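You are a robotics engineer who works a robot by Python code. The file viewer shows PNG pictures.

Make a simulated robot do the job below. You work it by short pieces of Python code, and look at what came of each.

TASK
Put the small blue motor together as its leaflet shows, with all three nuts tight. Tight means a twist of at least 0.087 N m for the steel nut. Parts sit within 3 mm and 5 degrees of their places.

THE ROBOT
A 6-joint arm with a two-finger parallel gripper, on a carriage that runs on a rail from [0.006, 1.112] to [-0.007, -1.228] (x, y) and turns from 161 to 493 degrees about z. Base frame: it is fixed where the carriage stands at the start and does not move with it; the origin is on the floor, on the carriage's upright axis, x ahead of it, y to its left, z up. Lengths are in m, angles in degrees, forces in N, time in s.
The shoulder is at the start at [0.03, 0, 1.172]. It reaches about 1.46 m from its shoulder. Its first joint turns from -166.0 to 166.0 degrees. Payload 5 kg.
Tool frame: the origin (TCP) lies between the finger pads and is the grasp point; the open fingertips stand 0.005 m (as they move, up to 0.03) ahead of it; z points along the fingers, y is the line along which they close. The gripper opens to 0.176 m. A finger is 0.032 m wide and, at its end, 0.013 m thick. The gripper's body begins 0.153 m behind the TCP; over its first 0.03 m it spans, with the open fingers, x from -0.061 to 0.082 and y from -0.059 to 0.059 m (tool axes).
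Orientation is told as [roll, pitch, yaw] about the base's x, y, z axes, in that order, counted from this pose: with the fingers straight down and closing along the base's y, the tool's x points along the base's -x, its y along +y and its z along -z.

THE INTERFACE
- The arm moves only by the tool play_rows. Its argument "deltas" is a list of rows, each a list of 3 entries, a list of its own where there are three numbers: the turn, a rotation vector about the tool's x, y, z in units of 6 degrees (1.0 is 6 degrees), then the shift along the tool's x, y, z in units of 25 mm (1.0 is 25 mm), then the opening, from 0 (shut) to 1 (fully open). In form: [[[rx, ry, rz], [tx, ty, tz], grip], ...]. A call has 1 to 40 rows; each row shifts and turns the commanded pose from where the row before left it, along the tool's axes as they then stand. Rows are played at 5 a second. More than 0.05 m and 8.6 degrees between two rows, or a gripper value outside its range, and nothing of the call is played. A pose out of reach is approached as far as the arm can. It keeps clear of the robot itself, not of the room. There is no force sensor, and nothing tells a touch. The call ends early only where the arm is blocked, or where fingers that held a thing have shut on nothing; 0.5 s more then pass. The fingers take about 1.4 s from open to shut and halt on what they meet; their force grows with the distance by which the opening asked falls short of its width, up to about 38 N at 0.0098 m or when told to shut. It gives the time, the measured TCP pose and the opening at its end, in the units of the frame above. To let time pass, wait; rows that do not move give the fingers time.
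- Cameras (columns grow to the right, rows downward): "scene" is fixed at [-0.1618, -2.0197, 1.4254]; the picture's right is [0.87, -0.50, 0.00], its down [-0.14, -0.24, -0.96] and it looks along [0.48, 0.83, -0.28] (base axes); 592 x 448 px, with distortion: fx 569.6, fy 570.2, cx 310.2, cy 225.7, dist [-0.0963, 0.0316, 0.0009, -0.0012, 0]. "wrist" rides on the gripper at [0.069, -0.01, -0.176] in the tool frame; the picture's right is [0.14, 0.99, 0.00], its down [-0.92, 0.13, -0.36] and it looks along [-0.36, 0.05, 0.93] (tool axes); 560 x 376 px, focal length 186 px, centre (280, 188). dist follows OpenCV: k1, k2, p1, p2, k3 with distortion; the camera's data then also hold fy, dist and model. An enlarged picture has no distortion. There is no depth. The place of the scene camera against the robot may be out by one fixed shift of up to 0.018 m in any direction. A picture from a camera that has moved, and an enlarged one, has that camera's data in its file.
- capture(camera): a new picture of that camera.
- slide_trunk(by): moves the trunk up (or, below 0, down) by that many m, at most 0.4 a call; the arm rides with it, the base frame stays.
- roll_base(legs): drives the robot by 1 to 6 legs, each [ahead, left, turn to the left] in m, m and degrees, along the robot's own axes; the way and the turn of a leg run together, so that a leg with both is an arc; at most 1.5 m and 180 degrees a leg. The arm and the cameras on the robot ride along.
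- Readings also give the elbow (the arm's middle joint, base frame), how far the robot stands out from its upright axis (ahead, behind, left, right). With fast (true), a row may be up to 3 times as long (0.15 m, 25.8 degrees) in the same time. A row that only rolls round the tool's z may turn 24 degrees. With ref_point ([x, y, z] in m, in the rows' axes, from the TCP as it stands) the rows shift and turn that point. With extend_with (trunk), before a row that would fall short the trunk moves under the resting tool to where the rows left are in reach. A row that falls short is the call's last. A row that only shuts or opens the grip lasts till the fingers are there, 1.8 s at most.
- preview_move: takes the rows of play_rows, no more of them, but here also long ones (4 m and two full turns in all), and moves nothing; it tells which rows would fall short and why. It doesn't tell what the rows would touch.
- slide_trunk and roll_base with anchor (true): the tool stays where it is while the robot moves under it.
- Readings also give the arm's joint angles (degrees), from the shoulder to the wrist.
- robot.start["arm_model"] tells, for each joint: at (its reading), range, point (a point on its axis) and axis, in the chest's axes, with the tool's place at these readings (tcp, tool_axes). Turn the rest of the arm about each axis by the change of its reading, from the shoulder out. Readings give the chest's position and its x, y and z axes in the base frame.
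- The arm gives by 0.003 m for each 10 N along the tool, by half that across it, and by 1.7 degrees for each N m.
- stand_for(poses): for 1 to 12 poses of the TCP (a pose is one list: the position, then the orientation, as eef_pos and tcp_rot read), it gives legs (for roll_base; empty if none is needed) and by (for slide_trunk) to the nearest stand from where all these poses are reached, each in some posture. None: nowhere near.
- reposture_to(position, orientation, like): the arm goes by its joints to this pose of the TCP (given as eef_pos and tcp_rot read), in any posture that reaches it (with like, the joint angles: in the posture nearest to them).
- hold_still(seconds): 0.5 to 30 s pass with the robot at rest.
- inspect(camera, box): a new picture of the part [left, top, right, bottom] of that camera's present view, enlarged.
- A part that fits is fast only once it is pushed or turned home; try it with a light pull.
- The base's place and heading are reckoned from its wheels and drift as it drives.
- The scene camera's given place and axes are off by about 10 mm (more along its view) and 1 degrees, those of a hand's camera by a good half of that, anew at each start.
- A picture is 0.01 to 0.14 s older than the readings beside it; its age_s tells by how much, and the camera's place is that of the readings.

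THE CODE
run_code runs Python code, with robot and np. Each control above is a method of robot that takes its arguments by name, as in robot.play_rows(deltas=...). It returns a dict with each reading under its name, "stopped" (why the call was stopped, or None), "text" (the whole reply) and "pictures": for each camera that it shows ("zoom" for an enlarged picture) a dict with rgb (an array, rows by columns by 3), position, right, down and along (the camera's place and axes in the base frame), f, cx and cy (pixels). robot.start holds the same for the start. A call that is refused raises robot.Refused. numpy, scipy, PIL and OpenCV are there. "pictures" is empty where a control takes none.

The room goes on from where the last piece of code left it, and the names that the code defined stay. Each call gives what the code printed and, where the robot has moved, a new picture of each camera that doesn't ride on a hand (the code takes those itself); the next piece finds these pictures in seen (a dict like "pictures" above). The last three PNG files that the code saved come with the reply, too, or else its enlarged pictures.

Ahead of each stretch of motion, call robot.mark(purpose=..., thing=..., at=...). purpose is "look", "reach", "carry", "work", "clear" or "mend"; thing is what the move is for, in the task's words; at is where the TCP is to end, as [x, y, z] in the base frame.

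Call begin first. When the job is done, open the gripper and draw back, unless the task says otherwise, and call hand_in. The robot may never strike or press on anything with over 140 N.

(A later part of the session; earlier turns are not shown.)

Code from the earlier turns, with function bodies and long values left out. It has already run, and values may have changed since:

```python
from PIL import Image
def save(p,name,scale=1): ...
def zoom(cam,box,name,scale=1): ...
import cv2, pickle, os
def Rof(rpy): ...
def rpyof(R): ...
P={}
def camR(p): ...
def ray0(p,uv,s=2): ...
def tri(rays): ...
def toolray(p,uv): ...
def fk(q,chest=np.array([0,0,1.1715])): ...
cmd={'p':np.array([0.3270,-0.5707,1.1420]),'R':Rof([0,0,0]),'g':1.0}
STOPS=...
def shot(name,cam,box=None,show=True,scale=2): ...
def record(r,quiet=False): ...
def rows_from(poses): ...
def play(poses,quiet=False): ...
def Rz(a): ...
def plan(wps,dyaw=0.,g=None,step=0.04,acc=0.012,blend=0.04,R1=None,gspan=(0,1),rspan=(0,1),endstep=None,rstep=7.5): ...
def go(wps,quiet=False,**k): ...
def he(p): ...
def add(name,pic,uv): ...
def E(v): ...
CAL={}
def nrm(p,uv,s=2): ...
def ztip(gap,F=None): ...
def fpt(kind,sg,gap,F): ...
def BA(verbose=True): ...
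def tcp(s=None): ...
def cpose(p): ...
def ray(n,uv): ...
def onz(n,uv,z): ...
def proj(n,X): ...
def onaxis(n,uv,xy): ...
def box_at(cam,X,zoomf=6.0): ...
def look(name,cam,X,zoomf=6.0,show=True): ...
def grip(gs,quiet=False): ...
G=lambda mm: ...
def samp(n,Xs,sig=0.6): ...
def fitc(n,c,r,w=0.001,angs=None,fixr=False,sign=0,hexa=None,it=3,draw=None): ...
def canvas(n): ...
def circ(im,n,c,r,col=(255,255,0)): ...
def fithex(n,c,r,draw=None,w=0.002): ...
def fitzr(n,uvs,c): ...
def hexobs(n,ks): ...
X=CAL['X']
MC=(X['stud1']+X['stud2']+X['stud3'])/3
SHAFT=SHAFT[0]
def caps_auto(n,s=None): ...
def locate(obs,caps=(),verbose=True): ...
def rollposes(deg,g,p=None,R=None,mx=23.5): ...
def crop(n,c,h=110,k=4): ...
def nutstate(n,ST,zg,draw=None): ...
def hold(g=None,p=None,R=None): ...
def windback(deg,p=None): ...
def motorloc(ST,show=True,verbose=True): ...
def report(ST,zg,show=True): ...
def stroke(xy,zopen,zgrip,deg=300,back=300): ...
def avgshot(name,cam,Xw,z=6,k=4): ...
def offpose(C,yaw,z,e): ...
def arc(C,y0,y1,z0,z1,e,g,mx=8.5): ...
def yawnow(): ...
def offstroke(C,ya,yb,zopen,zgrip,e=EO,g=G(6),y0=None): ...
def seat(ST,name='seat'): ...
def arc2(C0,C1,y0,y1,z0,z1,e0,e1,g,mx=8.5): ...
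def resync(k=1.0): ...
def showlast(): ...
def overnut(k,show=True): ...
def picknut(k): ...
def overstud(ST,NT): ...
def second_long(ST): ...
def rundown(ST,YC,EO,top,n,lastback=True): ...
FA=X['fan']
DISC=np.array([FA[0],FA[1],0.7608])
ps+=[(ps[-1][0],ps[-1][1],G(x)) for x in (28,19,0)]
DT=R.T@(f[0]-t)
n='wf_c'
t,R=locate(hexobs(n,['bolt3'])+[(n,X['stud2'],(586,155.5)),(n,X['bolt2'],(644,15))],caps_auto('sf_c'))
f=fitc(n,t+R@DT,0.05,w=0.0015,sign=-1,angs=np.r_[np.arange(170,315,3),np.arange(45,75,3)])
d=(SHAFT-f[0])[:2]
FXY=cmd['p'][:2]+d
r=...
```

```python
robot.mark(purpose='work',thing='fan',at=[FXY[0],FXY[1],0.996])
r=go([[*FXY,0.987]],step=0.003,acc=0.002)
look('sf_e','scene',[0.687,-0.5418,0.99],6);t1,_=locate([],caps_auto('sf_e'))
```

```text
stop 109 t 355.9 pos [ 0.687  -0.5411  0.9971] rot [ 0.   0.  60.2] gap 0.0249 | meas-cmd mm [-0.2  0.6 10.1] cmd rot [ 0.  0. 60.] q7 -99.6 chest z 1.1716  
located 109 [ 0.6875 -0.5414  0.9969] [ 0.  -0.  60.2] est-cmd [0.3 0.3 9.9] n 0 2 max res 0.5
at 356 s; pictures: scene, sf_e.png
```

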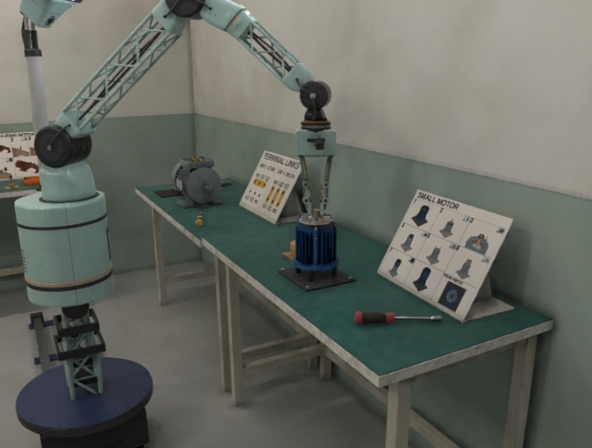

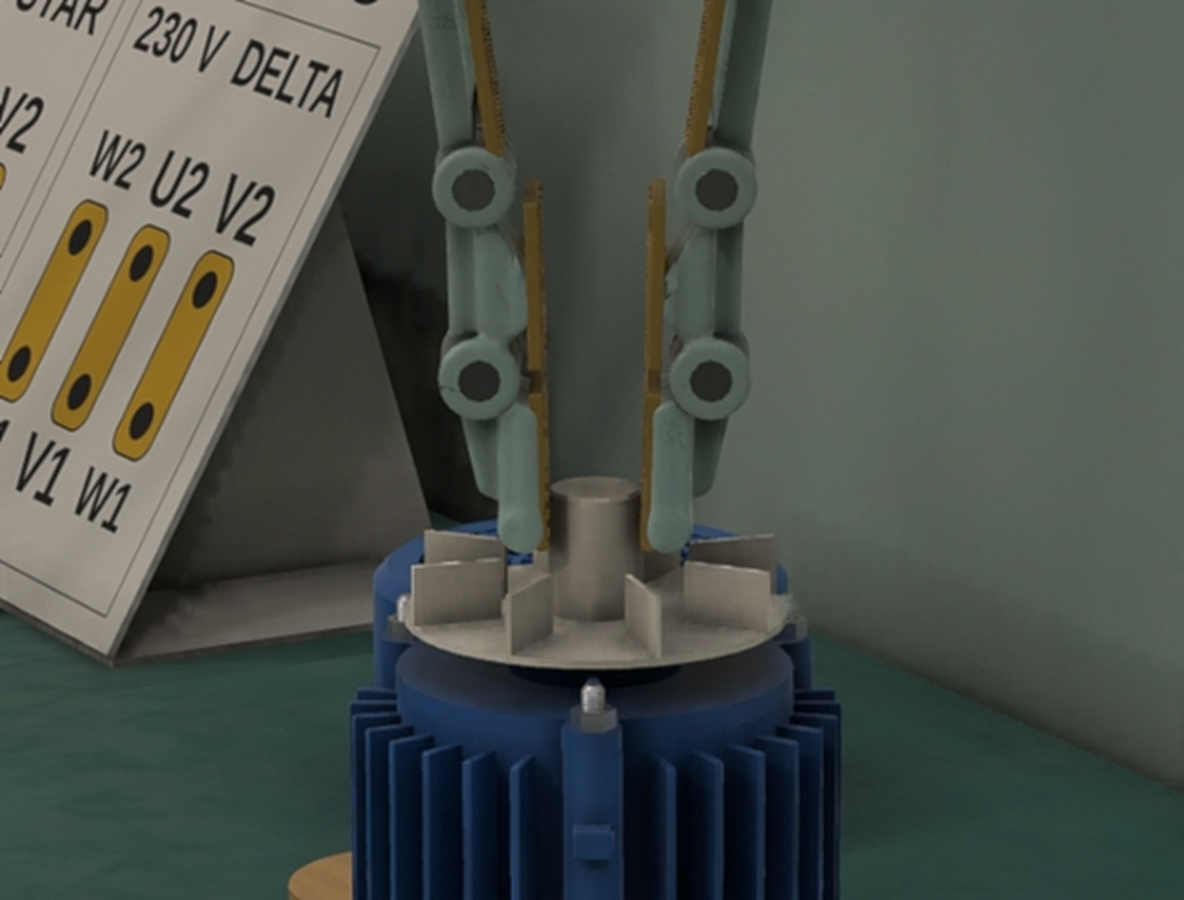

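```python
r=go([[*FXY,0.9998]],step=0.005,acc=0.003)
look('sf_f','scene',[0.687,-0.5418,0.99],6);t1,_=locate([],caps_auto('sf_f'))
e=SHAFT[:2]-0.0073*np.array([.5,.866]);print('shoulder',onaxis('s27_b',(595,401),e))
e=SHAFT[:2]-0.05*np.array([.5,.866]);print('fan underside pressed',onaxis('sf_e',(596,670),e))
```

```text
stop 110 t 357.1 pos [ 0.687  -0.5411  0.9971] rot [ 0.   0.  60.2] gap 0.0249 | meas-cmd mm [-0.2  0.6 -2.7] cmd rot [ 0.  0. 60.] q7 -99.6 chest z 1.1714  
located 110 [ 0.6875 -0.5414  0.9969] [ 0.  -0.  60.2] est-cmd [ 0.3  0.3 -2.9] n 0 2 max res 0.5
shoulder (-0.0001, 0.9446)
fan underside pressed (0.0005, 0.9451)
at 357 s; pictures: scene, sf_f.png
```

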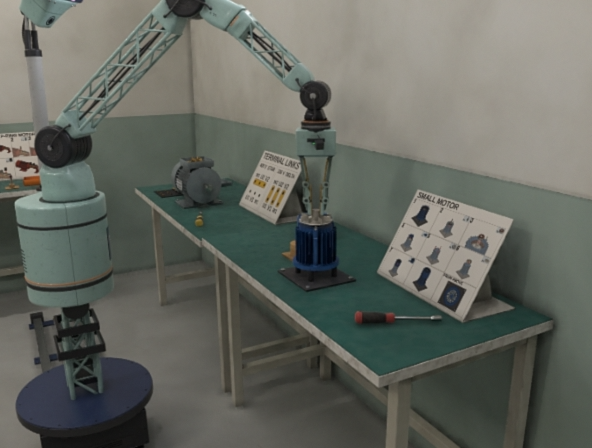

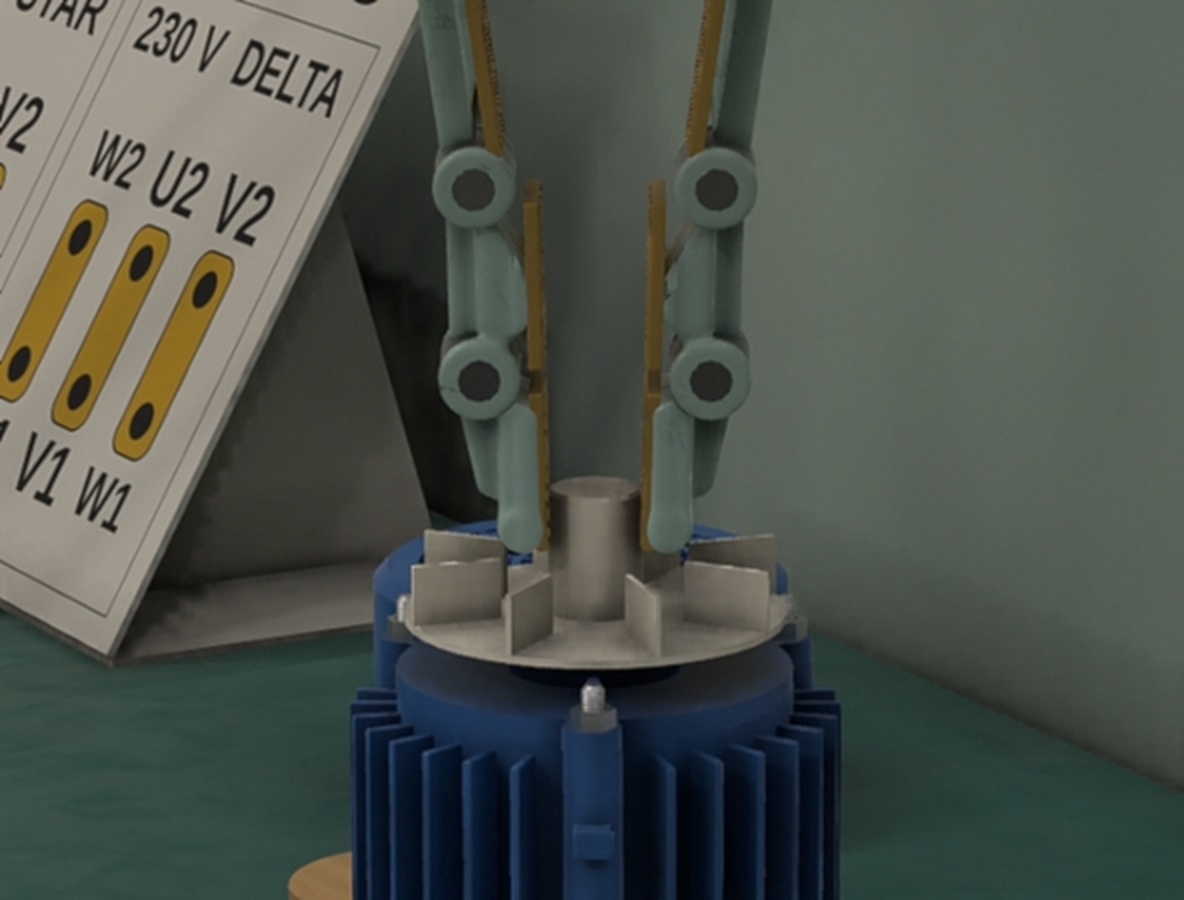

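```python
for n in ['s6','s7','s8','s14_a','s15_a','s16_a','s17_a','s24_a']:
    s=P[n]['stop'];old=CAL['T'].get(s);CAL['T'].pop(s,None);c=caps_auto(n);print(n,end=' ');locate([],c)
def rect(n,c,w=0.03,h=0.035,k=16000):
    o=CAL['sc_t'];d=(c-o)/np.linalg.norm(c-o);rr=np.cross(d,[0,0,1]);rr/=np.linalg.norm(rr)
    u,v=np.meshgrid(np.arange(-w,w,1/k*2),np.arange(h,-h,-1/k*2));Xs=c+u[...,None]*rr+v[...,None]*np.array([0,0,1.])
    return np.clip(np.nan_to_num(samp(n,Xs,0))*1.7,0,255).astype(np.uint8)
c=np.array([SHAFT[0],SHAFT[1],0.938]);ims=[]
for n in ['s9_b','s15_a','s16_a','s17_a','s20_b','s23_a']:
    im=rect(n,c,w=0.025).copy()
    for z in (0.9668,0.931,0.920): y=int((0.973-z)*8000);cv2.line(im,(0,y),(45,y),(255,255,0),1);cv2.line(im,(355,y),(400,y),(255,255,0),1)
    ims.append(im)
Image.fromarray(np.vstack([np.hstack(ims[:3]),np.hstack(ims[3:])])).save('a.png')
```

```text
s6 located 6 [ 0.687  -0.5408  0.9509] [ 0.04  0.01 60.03] est-cmd [ 0.  -0.3  2.9] n 0 2 max res 0.3
s7 located 7 [ 0.6875 -0.5418  0.9509] [ 0.   0.1 59.9] est-cmd [ 0.5 -1.3  9.9] n 0 2 max res 0.5
s8 located 8 [ 0.6875 -0.5408  0.954 ] [ 0.2  0.1 59.9] est-cmd [ 0.5 -0.  -0.5] n 0 2 max res 0.2
s14_a located 14 [ 0.6882 -0.541   1.0032] [ 0.2   0.12 60.22] est-cmd [1.  0.4 0.2] n 0 2 max res 0.2
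s15_a located 15 [ 0.6881 -0.5402  0.9498] [-0.08  0.14 60.17] est-cmd [1.5 1.5 1.8] n 0 2 max res 0.4
s16_a located 16 [ 0.6873 -0.5416  0.9491] [-0.2  0.1 60.2] est-cmd [ 0.5 -0.4  9.1] n 0 2 max res 0.2
s17_a located 17 [ 0.6873 -0.5413  0.951 ] [-0.09  0.2  60.2 ] est-cmd [ 0.3  0.1 -1.5] n 0 2 max res 0.3
s24_a located 24 [ 0.6875 -0.5407  0.9537] [ 0.04 -0.04 60.14] est-cmd [0.6 0.3 3.2] n 0 2 max res 0.1
at 357 s; pictures: a.png
```

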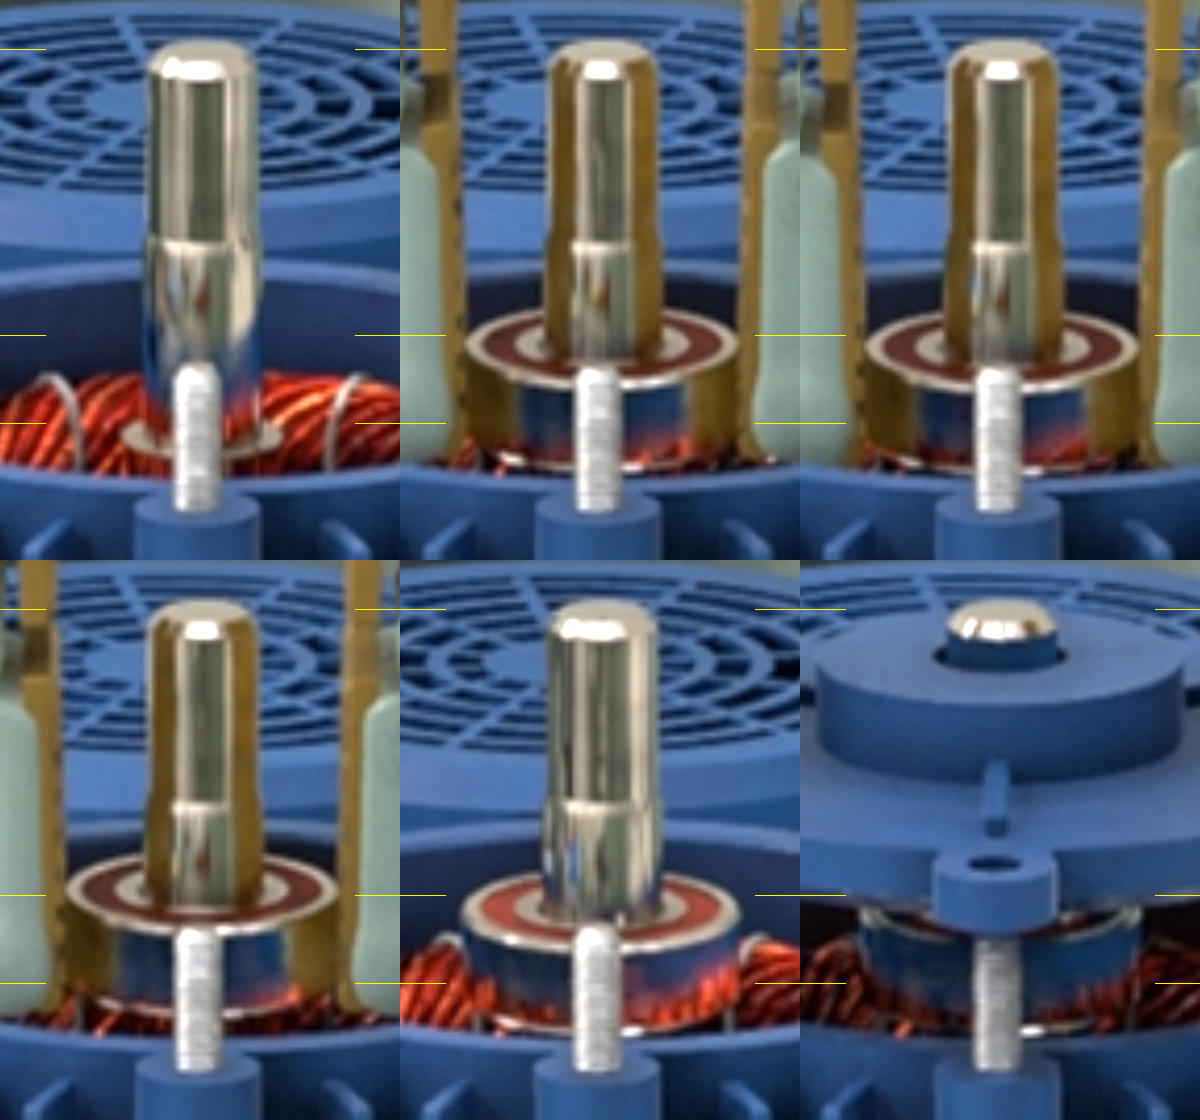

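```python
def redfit(n,c0,angs,draw=None):
    """fit the red seal's two edges on a redness image"""
    im=np.asarray(P[n]['rgb']).astype(float);red=(im[...,0]-im[...,1])/(im.sum(2)+20)*400
    P['_t']=dict(P[n]);P['_t']['rgb']=np.repeat(im[...,1:2],3,2)
    a=fitc('_t',c0,0.0151,w=0.0009,sign=1,angs=angs,draw=draw);b=fitc('_t',c0,0.0108,w=0.0009,sign=-1,angs=angs,draw=draw);return a,b
n='w15_a';t,R=locate(hexobs(n,['bolt3','nutA'])+[(n,X['stud2'],(615,34))],caps_auto('s15_a'))
im=canvas(n)
a,b=redfit(n,onz(n,(551,398),0.9298),np.arange(130,350,3),im);print(a,b)
top=fitc(n,onz(n,(550,494),0.9668),0.0055,w=0.0005,draw=im);print('top',top)
ring=fitc(n,[SHAFT[0],SHAFT[1],0.9668-0.0595],0.0251,w=0.001,fixr=True,angs=np.arange(185,295,2),draw=im);print('ring',ring)
ax=ring[0]+(top[0]-ring[0])*(0.9298-ring[0][2])/(0.0595)
print('bearing - shaft axis in tool (mm)',R.T@(a[0]-ax)*1e3,R.T@(b[0]-ax)*1e3)
Image.fromarray(im[180:580,330:780]).resize((1125,1000)).save('a.png')
o=CAL['sc_t'];d=(SHAFT-o);rr=np.cross(d,[0,0,1]);rr/=np.linalg.norm(rr)
def edge(n,z,u0,w=0.0008,ch=1,dz=0.0003,sign=0):
    u=u0+np.linspace(-w,w,81);zs=z+np.linspace(-dz,dz,5)
    Xs=np.array([SHAFT[0],SHAFT[1],0])+u[None,:,None]*rr+zs[:,None,None]*np.array([0,0,1.])
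    v=samp(n,Xs,0.5).mean(0);g=np.gradient(v,axis=0);g=np.linalg.norm(g,axis=1) if sign==0 else np.maximum(sign*g[:,ch],0);g=np.maximum(g-0.5*g.max(),0)
    return (u*g).sum()/g.sum()*1e3
for n,z in [('s15_a',0.9301),('s16_a',0.9298),('s17_a',0.9319),('s20_b',0.9295),('s22_a',0.9295)]:
    e=[edge(n,z,-0.0152,sign=-1),edge(n,z,0.015,sign=1),edge(n,z,-0.0109,sign=1),edge(n,z,0.0107,sign=-1)]
    s1=[edge(n,0.937,-0.0073,dz=0.001),edge(n,0.937,0.0077,dz=0.001)];s2=[edge(n,0.957,-0.0068,dz=0.004),edge(n,0.957,0.0072,dz=0.004)]
    print(n,'seal outer c %.2f r %.2f inner c %.2f r %.2f | shaft low c %.2f r %.2f high c %.2f r %.2f'%((e[0]+e[1])/2,(e[1]-e[0])/2,(e[2]+e[3])/2,(e[3]-e[2])/2,sum(s1)/2,(s1[1]-s1[0])/2,sum(s2)/2,(s2[1]-s2[0])/2))
n='w12_a';print('bore',fitc(n,X['bearing2'],0.008,w=0.0006),fitc(n,X['bearing2']-[0,0,0.0105],0.0078,w=0.0008,angs=np.arange(20,160,3)))
```

```text
located 15 [ 0.6874 -0.5412  0.9501] [-0.11  0.1  60.15] est-cmd [0.8 0.5 2.1] n 3 2 max res 1.3
(array([ 0.686 , -0.5431,  0.9298]), 0.01501, 0.269, 0.0) (array([ 0.6872, -0.5415,  0.9298]), 0.01086, 0.037, 0.0)
top (array([ 0.6872, -0.5418,  0.9668]), 0.00551, 0.038, 0.0)
ring (array([ 0.687 , -0.5425,  0.9073]), 0.0251, 0.04, 0.0)
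bearing - shaft axis in tool (mm) [1.2518 0.4422 0.0014] [-0.722   0.2314 -0.0017]
s15_a seal outer c 0.18 r 14.99 inner c 0.23 r 10.80 | shaft low c 0.33 r 7.56 high c 0.33 r 6.70
s16_a seal outer c 0.20 r 14.99 inner c 0.25 r 10.79 | shaft low c 0.44 r 7.58 high c 0.33 r 6.73
s17_a seal outer c 0.16 r 15.00 inner c 0.18 r 10.77 | shaft low c 0.46 r 7.55 high c 0.32 r 6.70
s20_b seal outer c 0.02 r 15.03 inner c 0.06 r 10.71 | shaft low c 0.24 r 7.41 high c 0.22 r 7.01
s22_a seal outer c 0.04 r 14.95 inner c 0.06 r 10.73 | shaft low c 0.19 r 7.52 high c 0.30 r 6.95
bore (array([ 1.0146, -0.4432,  0.7697]), 0.00782, 0.111, 0.0) (array([ 1.0146, -0.4426,  0.7592]), 0.00754, 0.044, 0.0)
at 357 s; pictures: a.png
```

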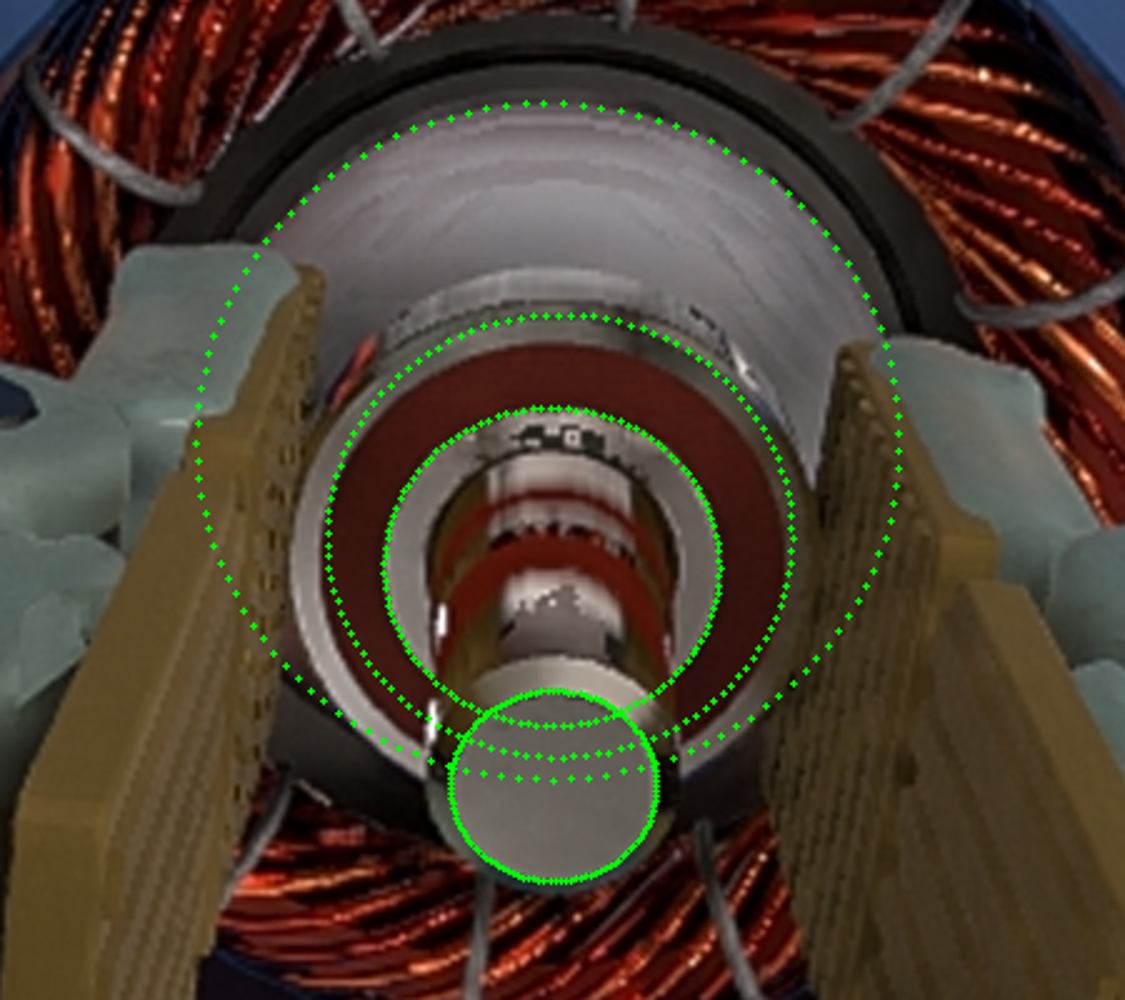

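```python
import inspect as _i
shot('c_full','scene')
look('c_cowl','scene',X['cowl']-[0,0,0.04],6)
look('c_mot','scene',[0.687,-0.542,0.9],4)
print(sorted(P.keys()))
import os; print(os.getcwd(), sorted(os.listdir('.')))
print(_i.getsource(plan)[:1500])
```

```text
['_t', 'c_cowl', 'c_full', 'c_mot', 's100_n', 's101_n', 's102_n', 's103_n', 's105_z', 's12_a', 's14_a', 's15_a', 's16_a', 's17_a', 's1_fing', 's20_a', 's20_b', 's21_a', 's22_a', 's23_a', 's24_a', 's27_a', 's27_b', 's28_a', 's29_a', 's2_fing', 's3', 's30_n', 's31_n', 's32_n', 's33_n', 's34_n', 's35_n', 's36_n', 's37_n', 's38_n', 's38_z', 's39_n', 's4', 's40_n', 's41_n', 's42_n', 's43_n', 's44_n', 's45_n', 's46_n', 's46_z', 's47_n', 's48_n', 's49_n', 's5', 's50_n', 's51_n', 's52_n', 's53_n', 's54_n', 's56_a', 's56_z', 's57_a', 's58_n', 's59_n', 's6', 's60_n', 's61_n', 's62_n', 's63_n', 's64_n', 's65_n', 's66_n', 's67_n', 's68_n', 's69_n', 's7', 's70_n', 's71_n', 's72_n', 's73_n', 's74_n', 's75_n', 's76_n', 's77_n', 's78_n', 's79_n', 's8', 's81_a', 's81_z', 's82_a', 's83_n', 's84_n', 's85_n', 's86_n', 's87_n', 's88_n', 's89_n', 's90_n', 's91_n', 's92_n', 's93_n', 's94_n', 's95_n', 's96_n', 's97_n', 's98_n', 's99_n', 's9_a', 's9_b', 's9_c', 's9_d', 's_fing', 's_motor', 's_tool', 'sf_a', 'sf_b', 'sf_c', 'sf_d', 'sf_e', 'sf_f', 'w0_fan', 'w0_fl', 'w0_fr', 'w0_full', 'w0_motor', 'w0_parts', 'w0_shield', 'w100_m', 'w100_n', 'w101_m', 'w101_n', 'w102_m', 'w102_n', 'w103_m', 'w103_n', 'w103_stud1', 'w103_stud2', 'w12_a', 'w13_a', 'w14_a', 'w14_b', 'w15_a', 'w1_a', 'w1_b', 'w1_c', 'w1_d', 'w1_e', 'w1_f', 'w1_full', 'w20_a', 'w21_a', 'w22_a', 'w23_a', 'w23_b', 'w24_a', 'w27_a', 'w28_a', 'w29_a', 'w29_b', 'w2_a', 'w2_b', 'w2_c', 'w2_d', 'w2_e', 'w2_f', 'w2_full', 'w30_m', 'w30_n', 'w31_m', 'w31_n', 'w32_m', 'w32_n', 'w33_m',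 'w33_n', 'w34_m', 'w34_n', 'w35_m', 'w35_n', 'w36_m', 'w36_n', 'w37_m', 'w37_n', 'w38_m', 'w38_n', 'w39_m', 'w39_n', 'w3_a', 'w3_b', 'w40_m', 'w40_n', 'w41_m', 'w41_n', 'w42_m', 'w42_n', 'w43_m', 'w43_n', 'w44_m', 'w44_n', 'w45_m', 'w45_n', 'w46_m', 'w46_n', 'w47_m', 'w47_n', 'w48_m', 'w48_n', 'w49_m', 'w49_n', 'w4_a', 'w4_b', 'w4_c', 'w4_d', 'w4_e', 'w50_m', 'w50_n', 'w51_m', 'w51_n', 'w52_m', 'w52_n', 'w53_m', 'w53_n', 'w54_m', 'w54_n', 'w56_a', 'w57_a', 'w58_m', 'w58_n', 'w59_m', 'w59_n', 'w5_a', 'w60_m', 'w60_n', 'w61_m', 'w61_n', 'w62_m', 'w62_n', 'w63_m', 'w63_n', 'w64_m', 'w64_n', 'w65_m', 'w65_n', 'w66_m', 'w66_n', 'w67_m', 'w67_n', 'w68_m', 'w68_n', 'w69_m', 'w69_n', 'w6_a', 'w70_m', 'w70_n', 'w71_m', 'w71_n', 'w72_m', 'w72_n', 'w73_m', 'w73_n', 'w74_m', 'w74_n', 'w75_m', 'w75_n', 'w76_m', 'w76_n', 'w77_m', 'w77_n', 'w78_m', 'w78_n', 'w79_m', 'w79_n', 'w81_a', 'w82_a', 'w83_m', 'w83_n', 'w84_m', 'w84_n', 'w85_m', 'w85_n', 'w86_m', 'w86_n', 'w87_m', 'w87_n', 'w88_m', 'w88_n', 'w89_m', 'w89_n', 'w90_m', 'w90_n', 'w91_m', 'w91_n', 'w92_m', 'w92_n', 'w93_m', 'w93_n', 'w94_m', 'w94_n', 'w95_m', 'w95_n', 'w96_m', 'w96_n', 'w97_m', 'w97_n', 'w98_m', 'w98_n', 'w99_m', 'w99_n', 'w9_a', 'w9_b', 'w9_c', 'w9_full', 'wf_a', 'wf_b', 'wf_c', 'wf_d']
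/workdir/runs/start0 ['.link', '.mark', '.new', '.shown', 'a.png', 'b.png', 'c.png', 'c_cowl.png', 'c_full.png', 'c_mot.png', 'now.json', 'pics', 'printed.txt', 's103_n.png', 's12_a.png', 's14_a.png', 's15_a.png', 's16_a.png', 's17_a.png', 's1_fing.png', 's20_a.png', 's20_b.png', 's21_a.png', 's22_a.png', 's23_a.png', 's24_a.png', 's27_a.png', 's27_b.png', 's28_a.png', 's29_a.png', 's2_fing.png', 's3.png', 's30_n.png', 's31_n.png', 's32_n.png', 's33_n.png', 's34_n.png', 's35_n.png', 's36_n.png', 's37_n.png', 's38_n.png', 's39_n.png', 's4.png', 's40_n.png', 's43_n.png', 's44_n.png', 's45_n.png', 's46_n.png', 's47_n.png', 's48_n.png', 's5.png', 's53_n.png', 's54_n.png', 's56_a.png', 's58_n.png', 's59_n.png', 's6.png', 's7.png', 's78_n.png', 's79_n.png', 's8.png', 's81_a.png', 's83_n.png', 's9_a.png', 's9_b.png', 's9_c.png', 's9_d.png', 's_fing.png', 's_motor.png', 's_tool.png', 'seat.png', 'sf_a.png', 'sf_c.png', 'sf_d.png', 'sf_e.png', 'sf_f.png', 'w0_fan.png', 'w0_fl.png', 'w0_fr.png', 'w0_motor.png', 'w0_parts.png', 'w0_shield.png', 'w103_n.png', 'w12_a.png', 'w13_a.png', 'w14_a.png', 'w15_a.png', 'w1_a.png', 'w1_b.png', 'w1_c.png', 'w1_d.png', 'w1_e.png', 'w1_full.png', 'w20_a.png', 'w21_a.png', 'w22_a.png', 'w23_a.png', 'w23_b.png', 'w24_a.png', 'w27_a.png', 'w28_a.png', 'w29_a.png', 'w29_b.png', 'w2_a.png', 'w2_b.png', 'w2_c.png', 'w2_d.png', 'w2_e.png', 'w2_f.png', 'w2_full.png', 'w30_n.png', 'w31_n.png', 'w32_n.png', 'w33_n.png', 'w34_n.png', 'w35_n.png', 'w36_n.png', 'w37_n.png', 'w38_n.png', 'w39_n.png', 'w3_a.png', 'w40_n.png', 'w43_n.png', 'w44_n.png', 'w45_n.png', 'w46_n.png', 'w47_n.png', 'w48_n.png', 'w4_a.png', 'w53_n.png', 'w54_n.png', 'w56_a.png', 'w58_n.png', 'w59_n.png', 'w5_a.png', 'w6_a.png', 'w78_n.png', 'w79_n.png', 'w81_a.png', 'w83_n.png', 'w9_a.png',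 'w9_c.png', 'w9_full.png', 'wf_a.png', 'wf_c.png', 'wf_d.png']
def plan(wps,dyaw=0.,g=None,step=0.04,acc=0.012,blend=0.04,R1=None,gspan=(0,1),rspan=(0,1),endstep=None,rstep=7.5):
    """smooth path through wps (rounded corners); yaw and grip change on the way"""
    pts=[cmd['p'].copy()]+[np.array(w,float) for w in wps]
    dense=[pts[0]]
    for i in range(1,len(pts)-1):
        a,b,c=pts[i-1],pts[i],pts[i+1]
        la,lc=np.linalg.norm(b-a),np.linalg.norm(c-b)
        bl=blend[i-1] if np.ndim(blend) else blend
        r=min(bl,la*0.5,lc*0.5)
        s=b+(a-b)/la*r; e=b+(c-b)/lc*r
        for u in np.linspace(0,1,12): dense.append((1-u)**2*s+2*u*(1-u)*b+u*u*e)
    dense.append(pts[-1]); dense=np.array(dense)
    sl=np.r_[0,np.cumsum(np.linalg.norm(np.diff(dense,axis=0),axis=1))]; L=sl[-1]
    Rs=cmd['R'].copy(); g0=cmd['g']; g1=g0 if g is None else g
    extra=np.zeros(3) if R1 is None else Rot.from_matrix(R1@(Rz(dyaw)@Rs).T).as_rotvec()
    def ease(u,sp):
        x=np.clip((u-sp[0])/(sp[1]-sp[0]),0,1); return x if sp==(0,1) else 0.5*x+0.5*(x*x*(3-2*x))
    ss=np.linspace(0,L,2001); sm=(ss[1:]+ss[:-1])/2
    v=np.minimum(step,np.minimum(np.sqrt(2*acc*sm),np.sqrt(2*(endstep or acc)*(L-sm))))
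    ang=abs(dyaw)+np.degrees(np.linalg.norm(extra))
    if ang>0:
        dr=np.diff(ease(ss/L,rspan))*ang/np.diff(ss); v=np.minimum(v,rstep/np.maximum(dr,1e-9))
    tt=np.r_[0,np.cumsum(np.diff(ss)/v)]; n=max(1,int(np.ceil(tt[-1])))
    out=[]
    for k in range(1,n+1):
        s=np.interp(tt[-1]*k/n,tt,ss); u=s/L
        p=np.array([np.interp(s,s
at 357 s; pictures: c_full.png, c_cowl.png, c_mot.png
```

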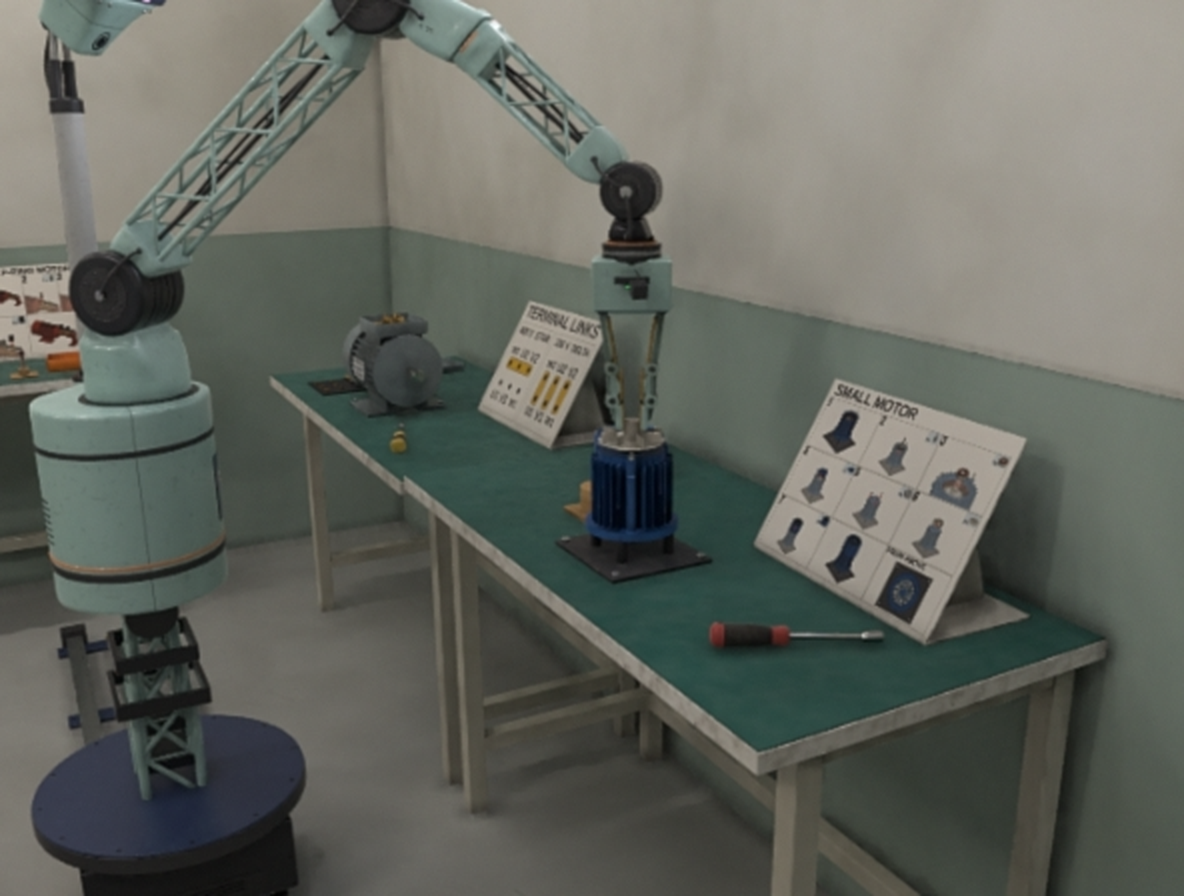

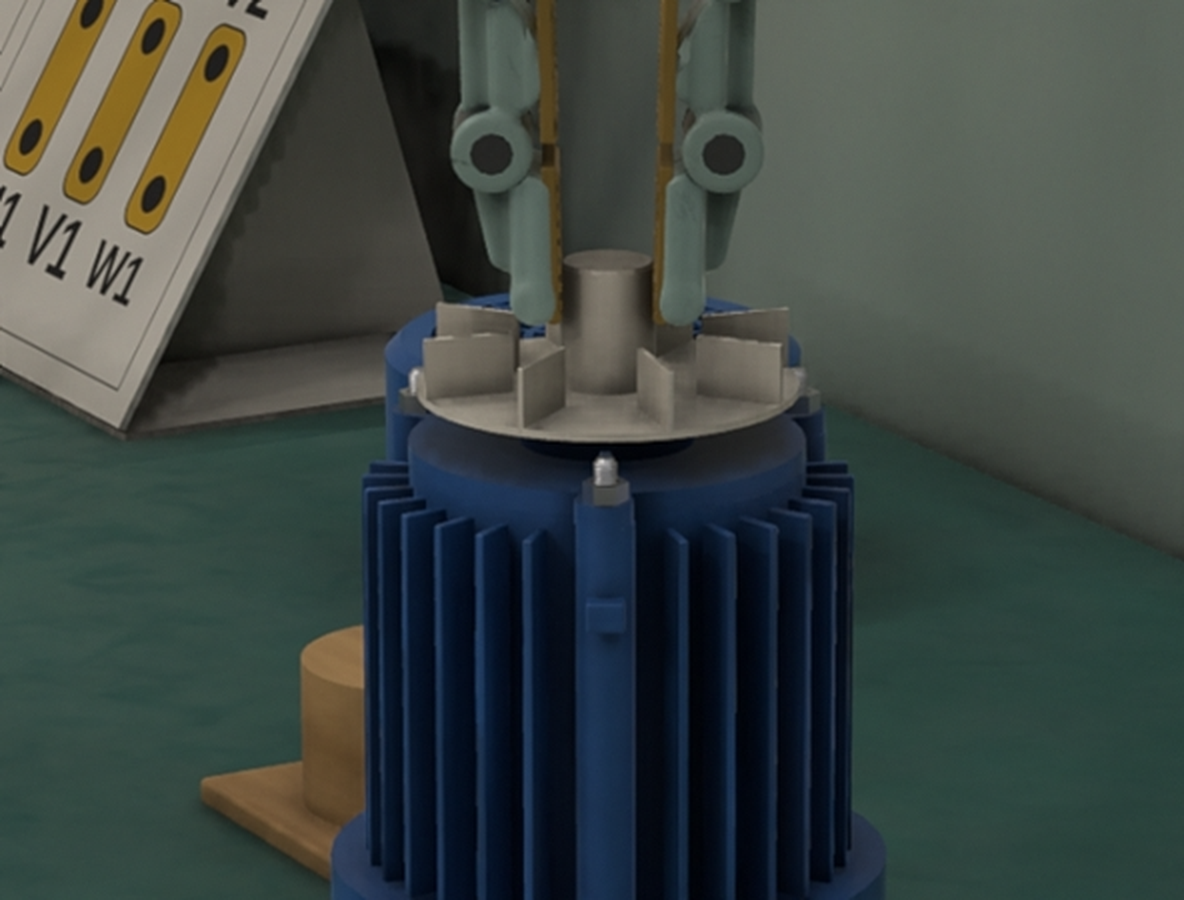

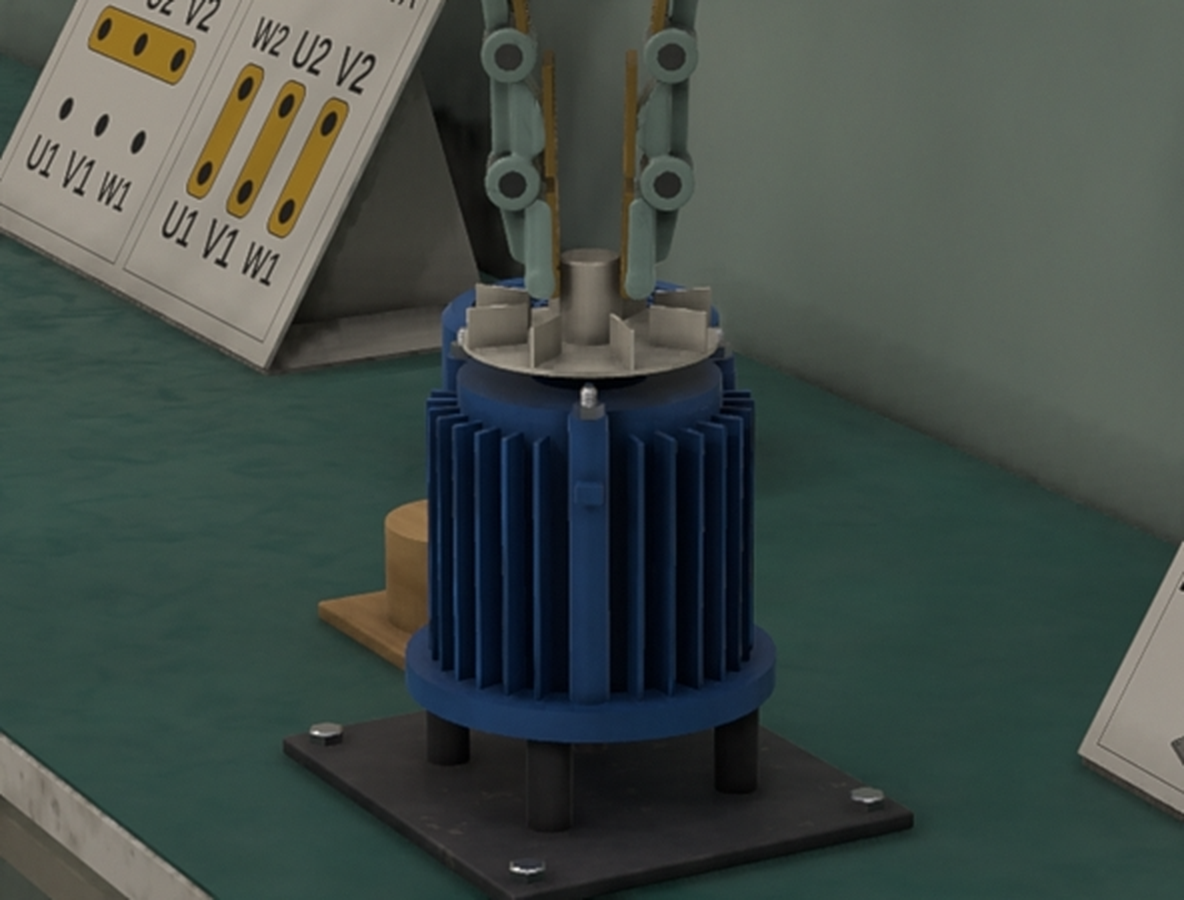

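```python
shot('l_a','scene',[375,185,515,291])
shot('l_b','scene',[375,245,474,320])
shot('l_c','scene',[415,200,514,275])
```

```text
at 357 s; pictures: l_a.png, l_b.png, l_c.png
```

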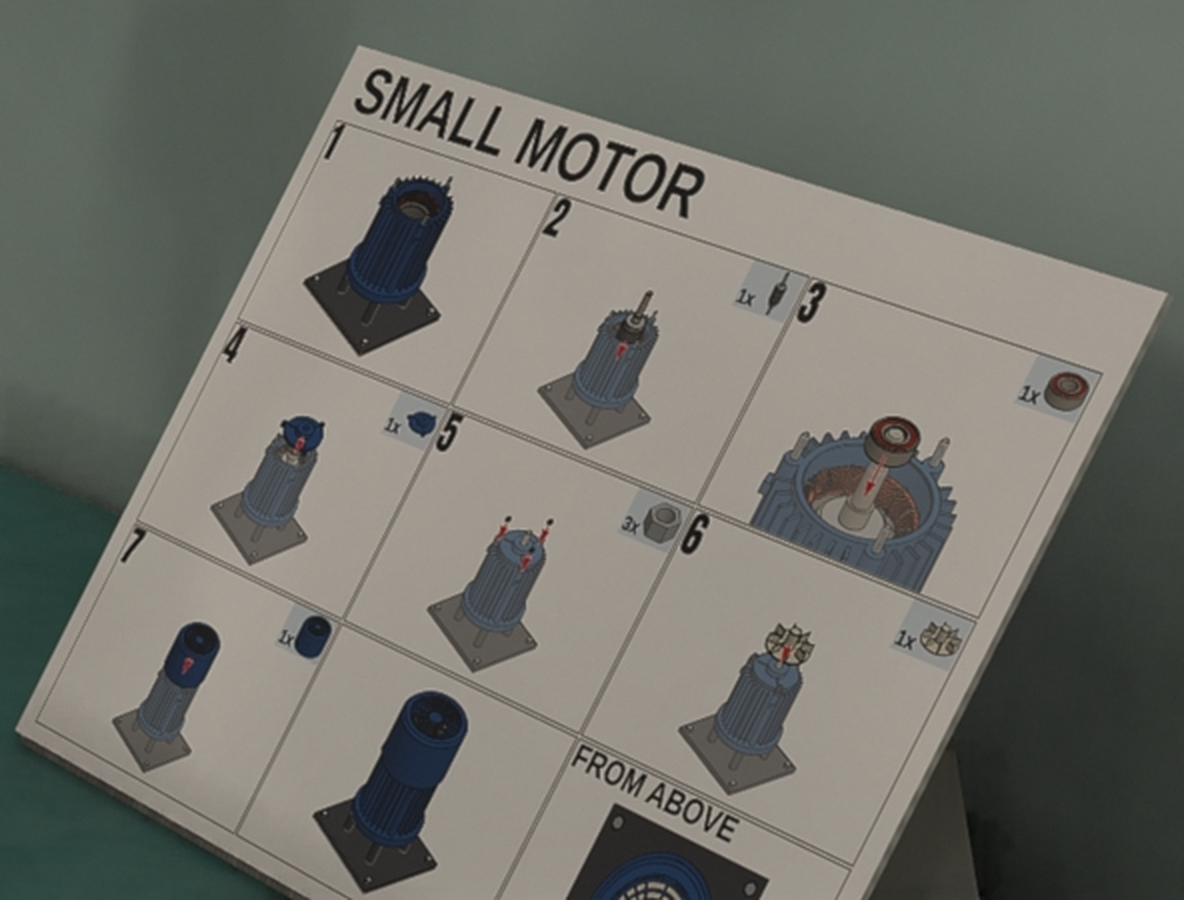

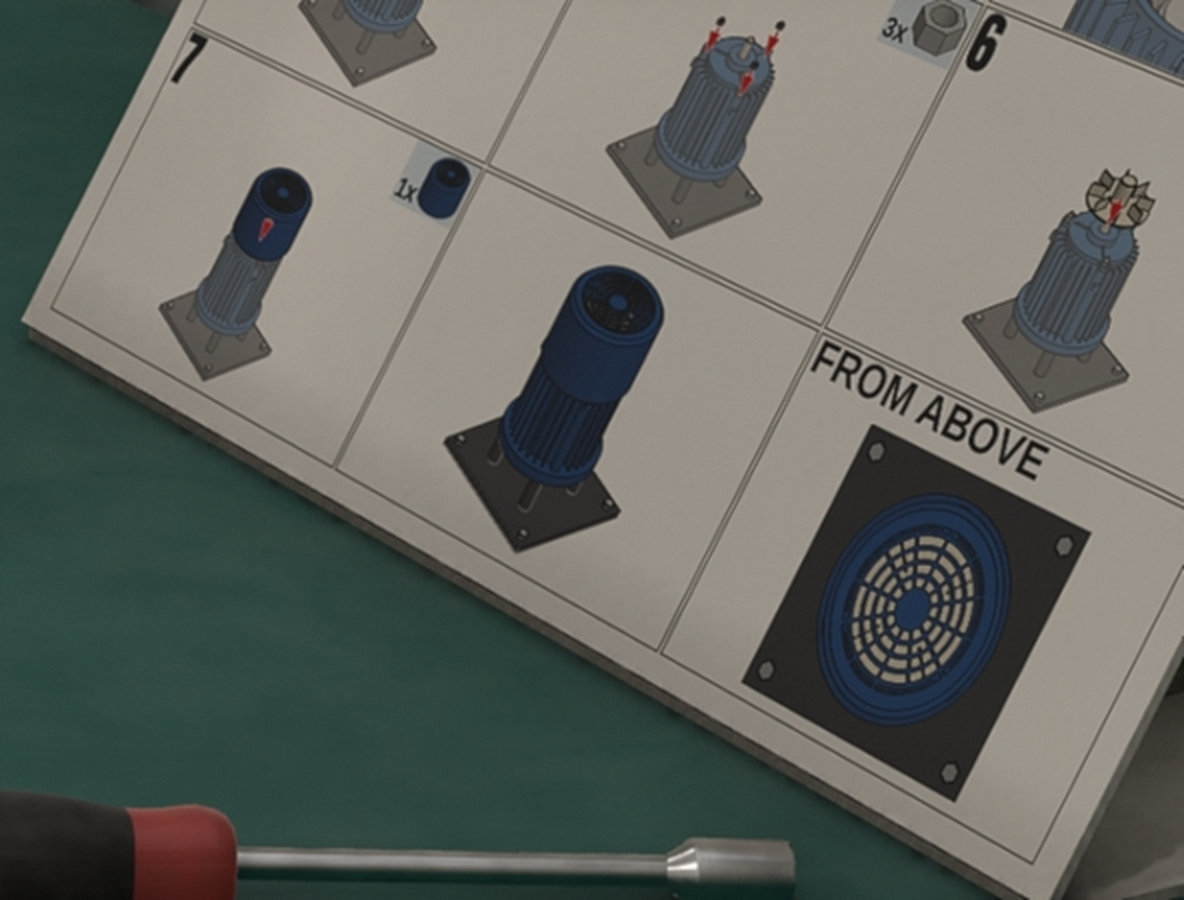

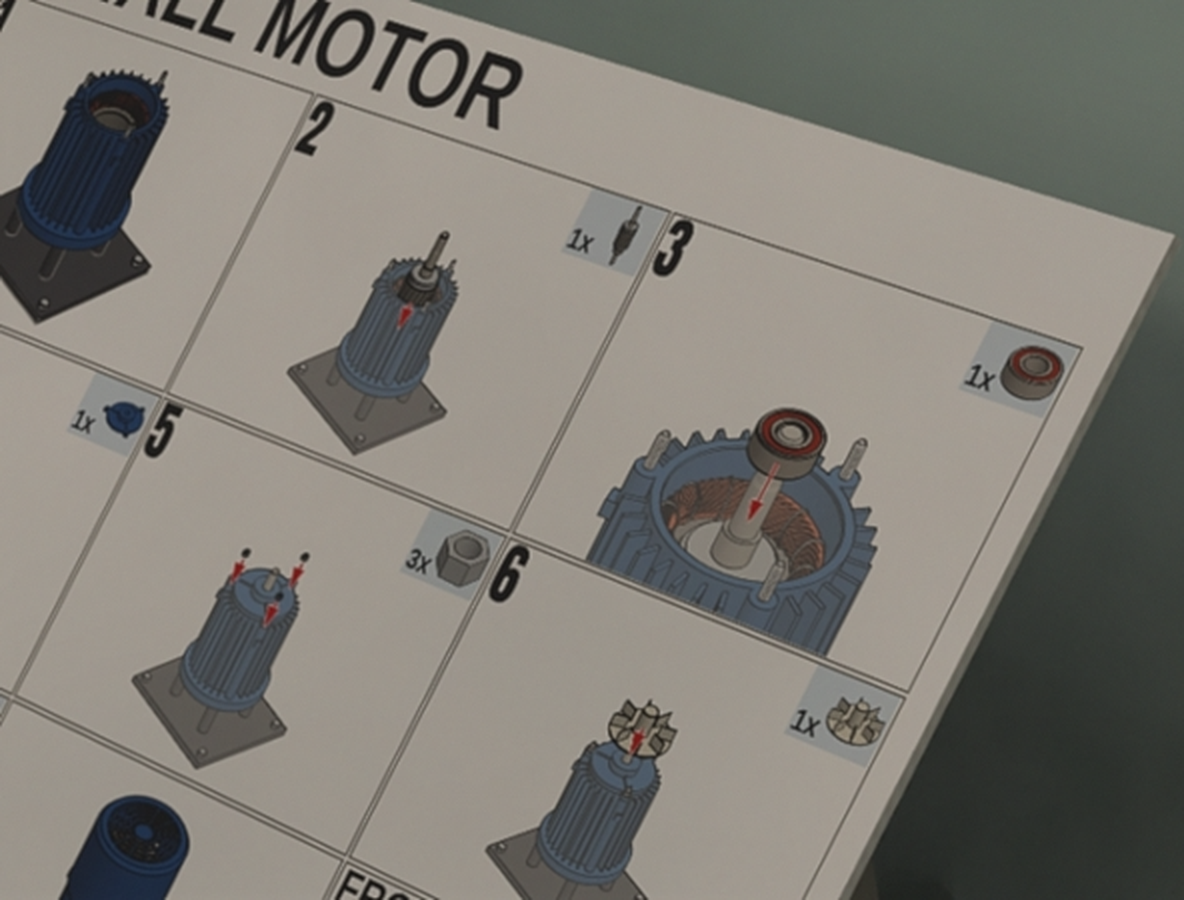

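View /workdir/runs/start0/w9_full.png

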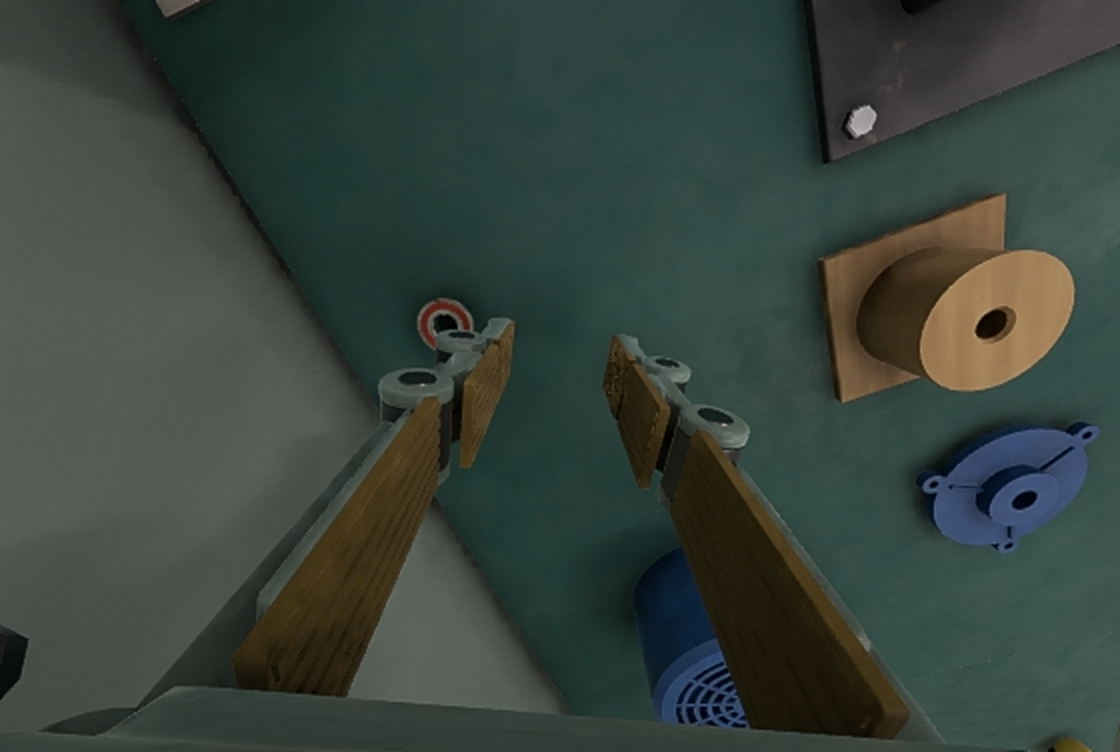

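```python
shot('l_d','scene',[425,275,478,315],show=False)
im=canvas('l_b')
src=np.float32([[876,451],[1064,545],[949,772],[766,669]]); S=900; m=80
dst=np.float32([[m,m],[S-m,m],[S-m,S-m],[m,S-m]])
H=cv2.getPerspectiveTransform(src,dst); w=cv2.warpPerspective(im,H,(S,S),flags=cv2.INTER_CUBIC)
Image.fromarray(np.clip(w*2.0,0,255).astype(np.uint8)).save('a.png')
for n in P:
    if P[n]['cam']=='wrist' and P[n]['stop']<28:
        u=proj(n,X['cowl'])
        if 0<u[0]<1120 and 0<u[1]<752: print(n,np.round(u),P[n]['f'])
```

```text
w0_parts [722. 637.] 607.7
w0_full [744. 635.] 185.9
w1_full [548. 596.] 185.9
w1_c [780. 612.] 776.5
w2_full [406. 588.] 185.9
w9_full [753. 704.] 185.9
at 357 s; pictures: a.png
```

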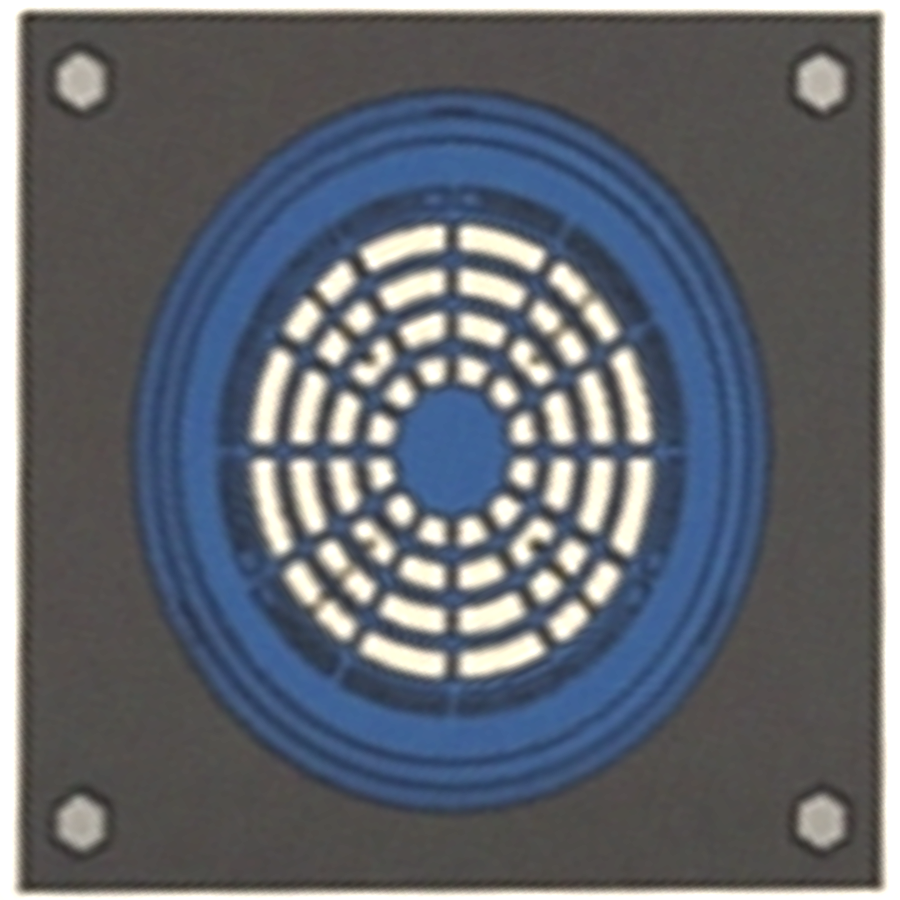

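```python
robot.mark(purpose='clear',thing='fan',at=[0.6872,-0.5417,0.9972])
pr=[0.6872,-0.5417,0.9972]
play(hold(p=pr)+hold(G(36),p=pr))
C0=np.array([0.9153,-0.1328,0.878])
ps=plan([[0.6872,-0.5417,1.05],[0.9153,-0.1328,0.96],C0],g=G(160),gspan=(0.12,0.7),blend=[0.025,0.04],step=0.035,acc=0.009)
pv=robot.preview_move(deltas=rows_from(ps)); print(len(ps),pv['text'])
robot.mark(purpose='reach',thing='cowl',at=list(C0))
play(ps)
k=len(STOPS)-1
shot(f'w{k}_full','wrist'); look(f'w{k}_a','wrist',X['cowl'],2.5); look(f's{k}_a','scene',C0,4)
print(k)
```

```text
stop 111 t 358.0 pos [ 0.6873 -0.5413  0.9987] rot [ 0.   0.  60.2] gap 0.0362 | meas-cmd mm [0.1 0.4 1.5] cmd rot [ 0.  0. 60.] q7 -99.6 chest z 1.1715  
21 every row is in reach
stop 112 t 362.6 pos [ 0.9169 -0.1329  0.8769] rot [-0.1  0.3 59.7] gap 0.1597 | meas-cmd mm [ 1.6 -0.1 -1.1] cmd rot [ 0.  0. 60.] q7 -67.8 chest z 1.1715  
112
at 363 s; pictures: scene, w112_full.png, w112_a.png, s112_a.png
```

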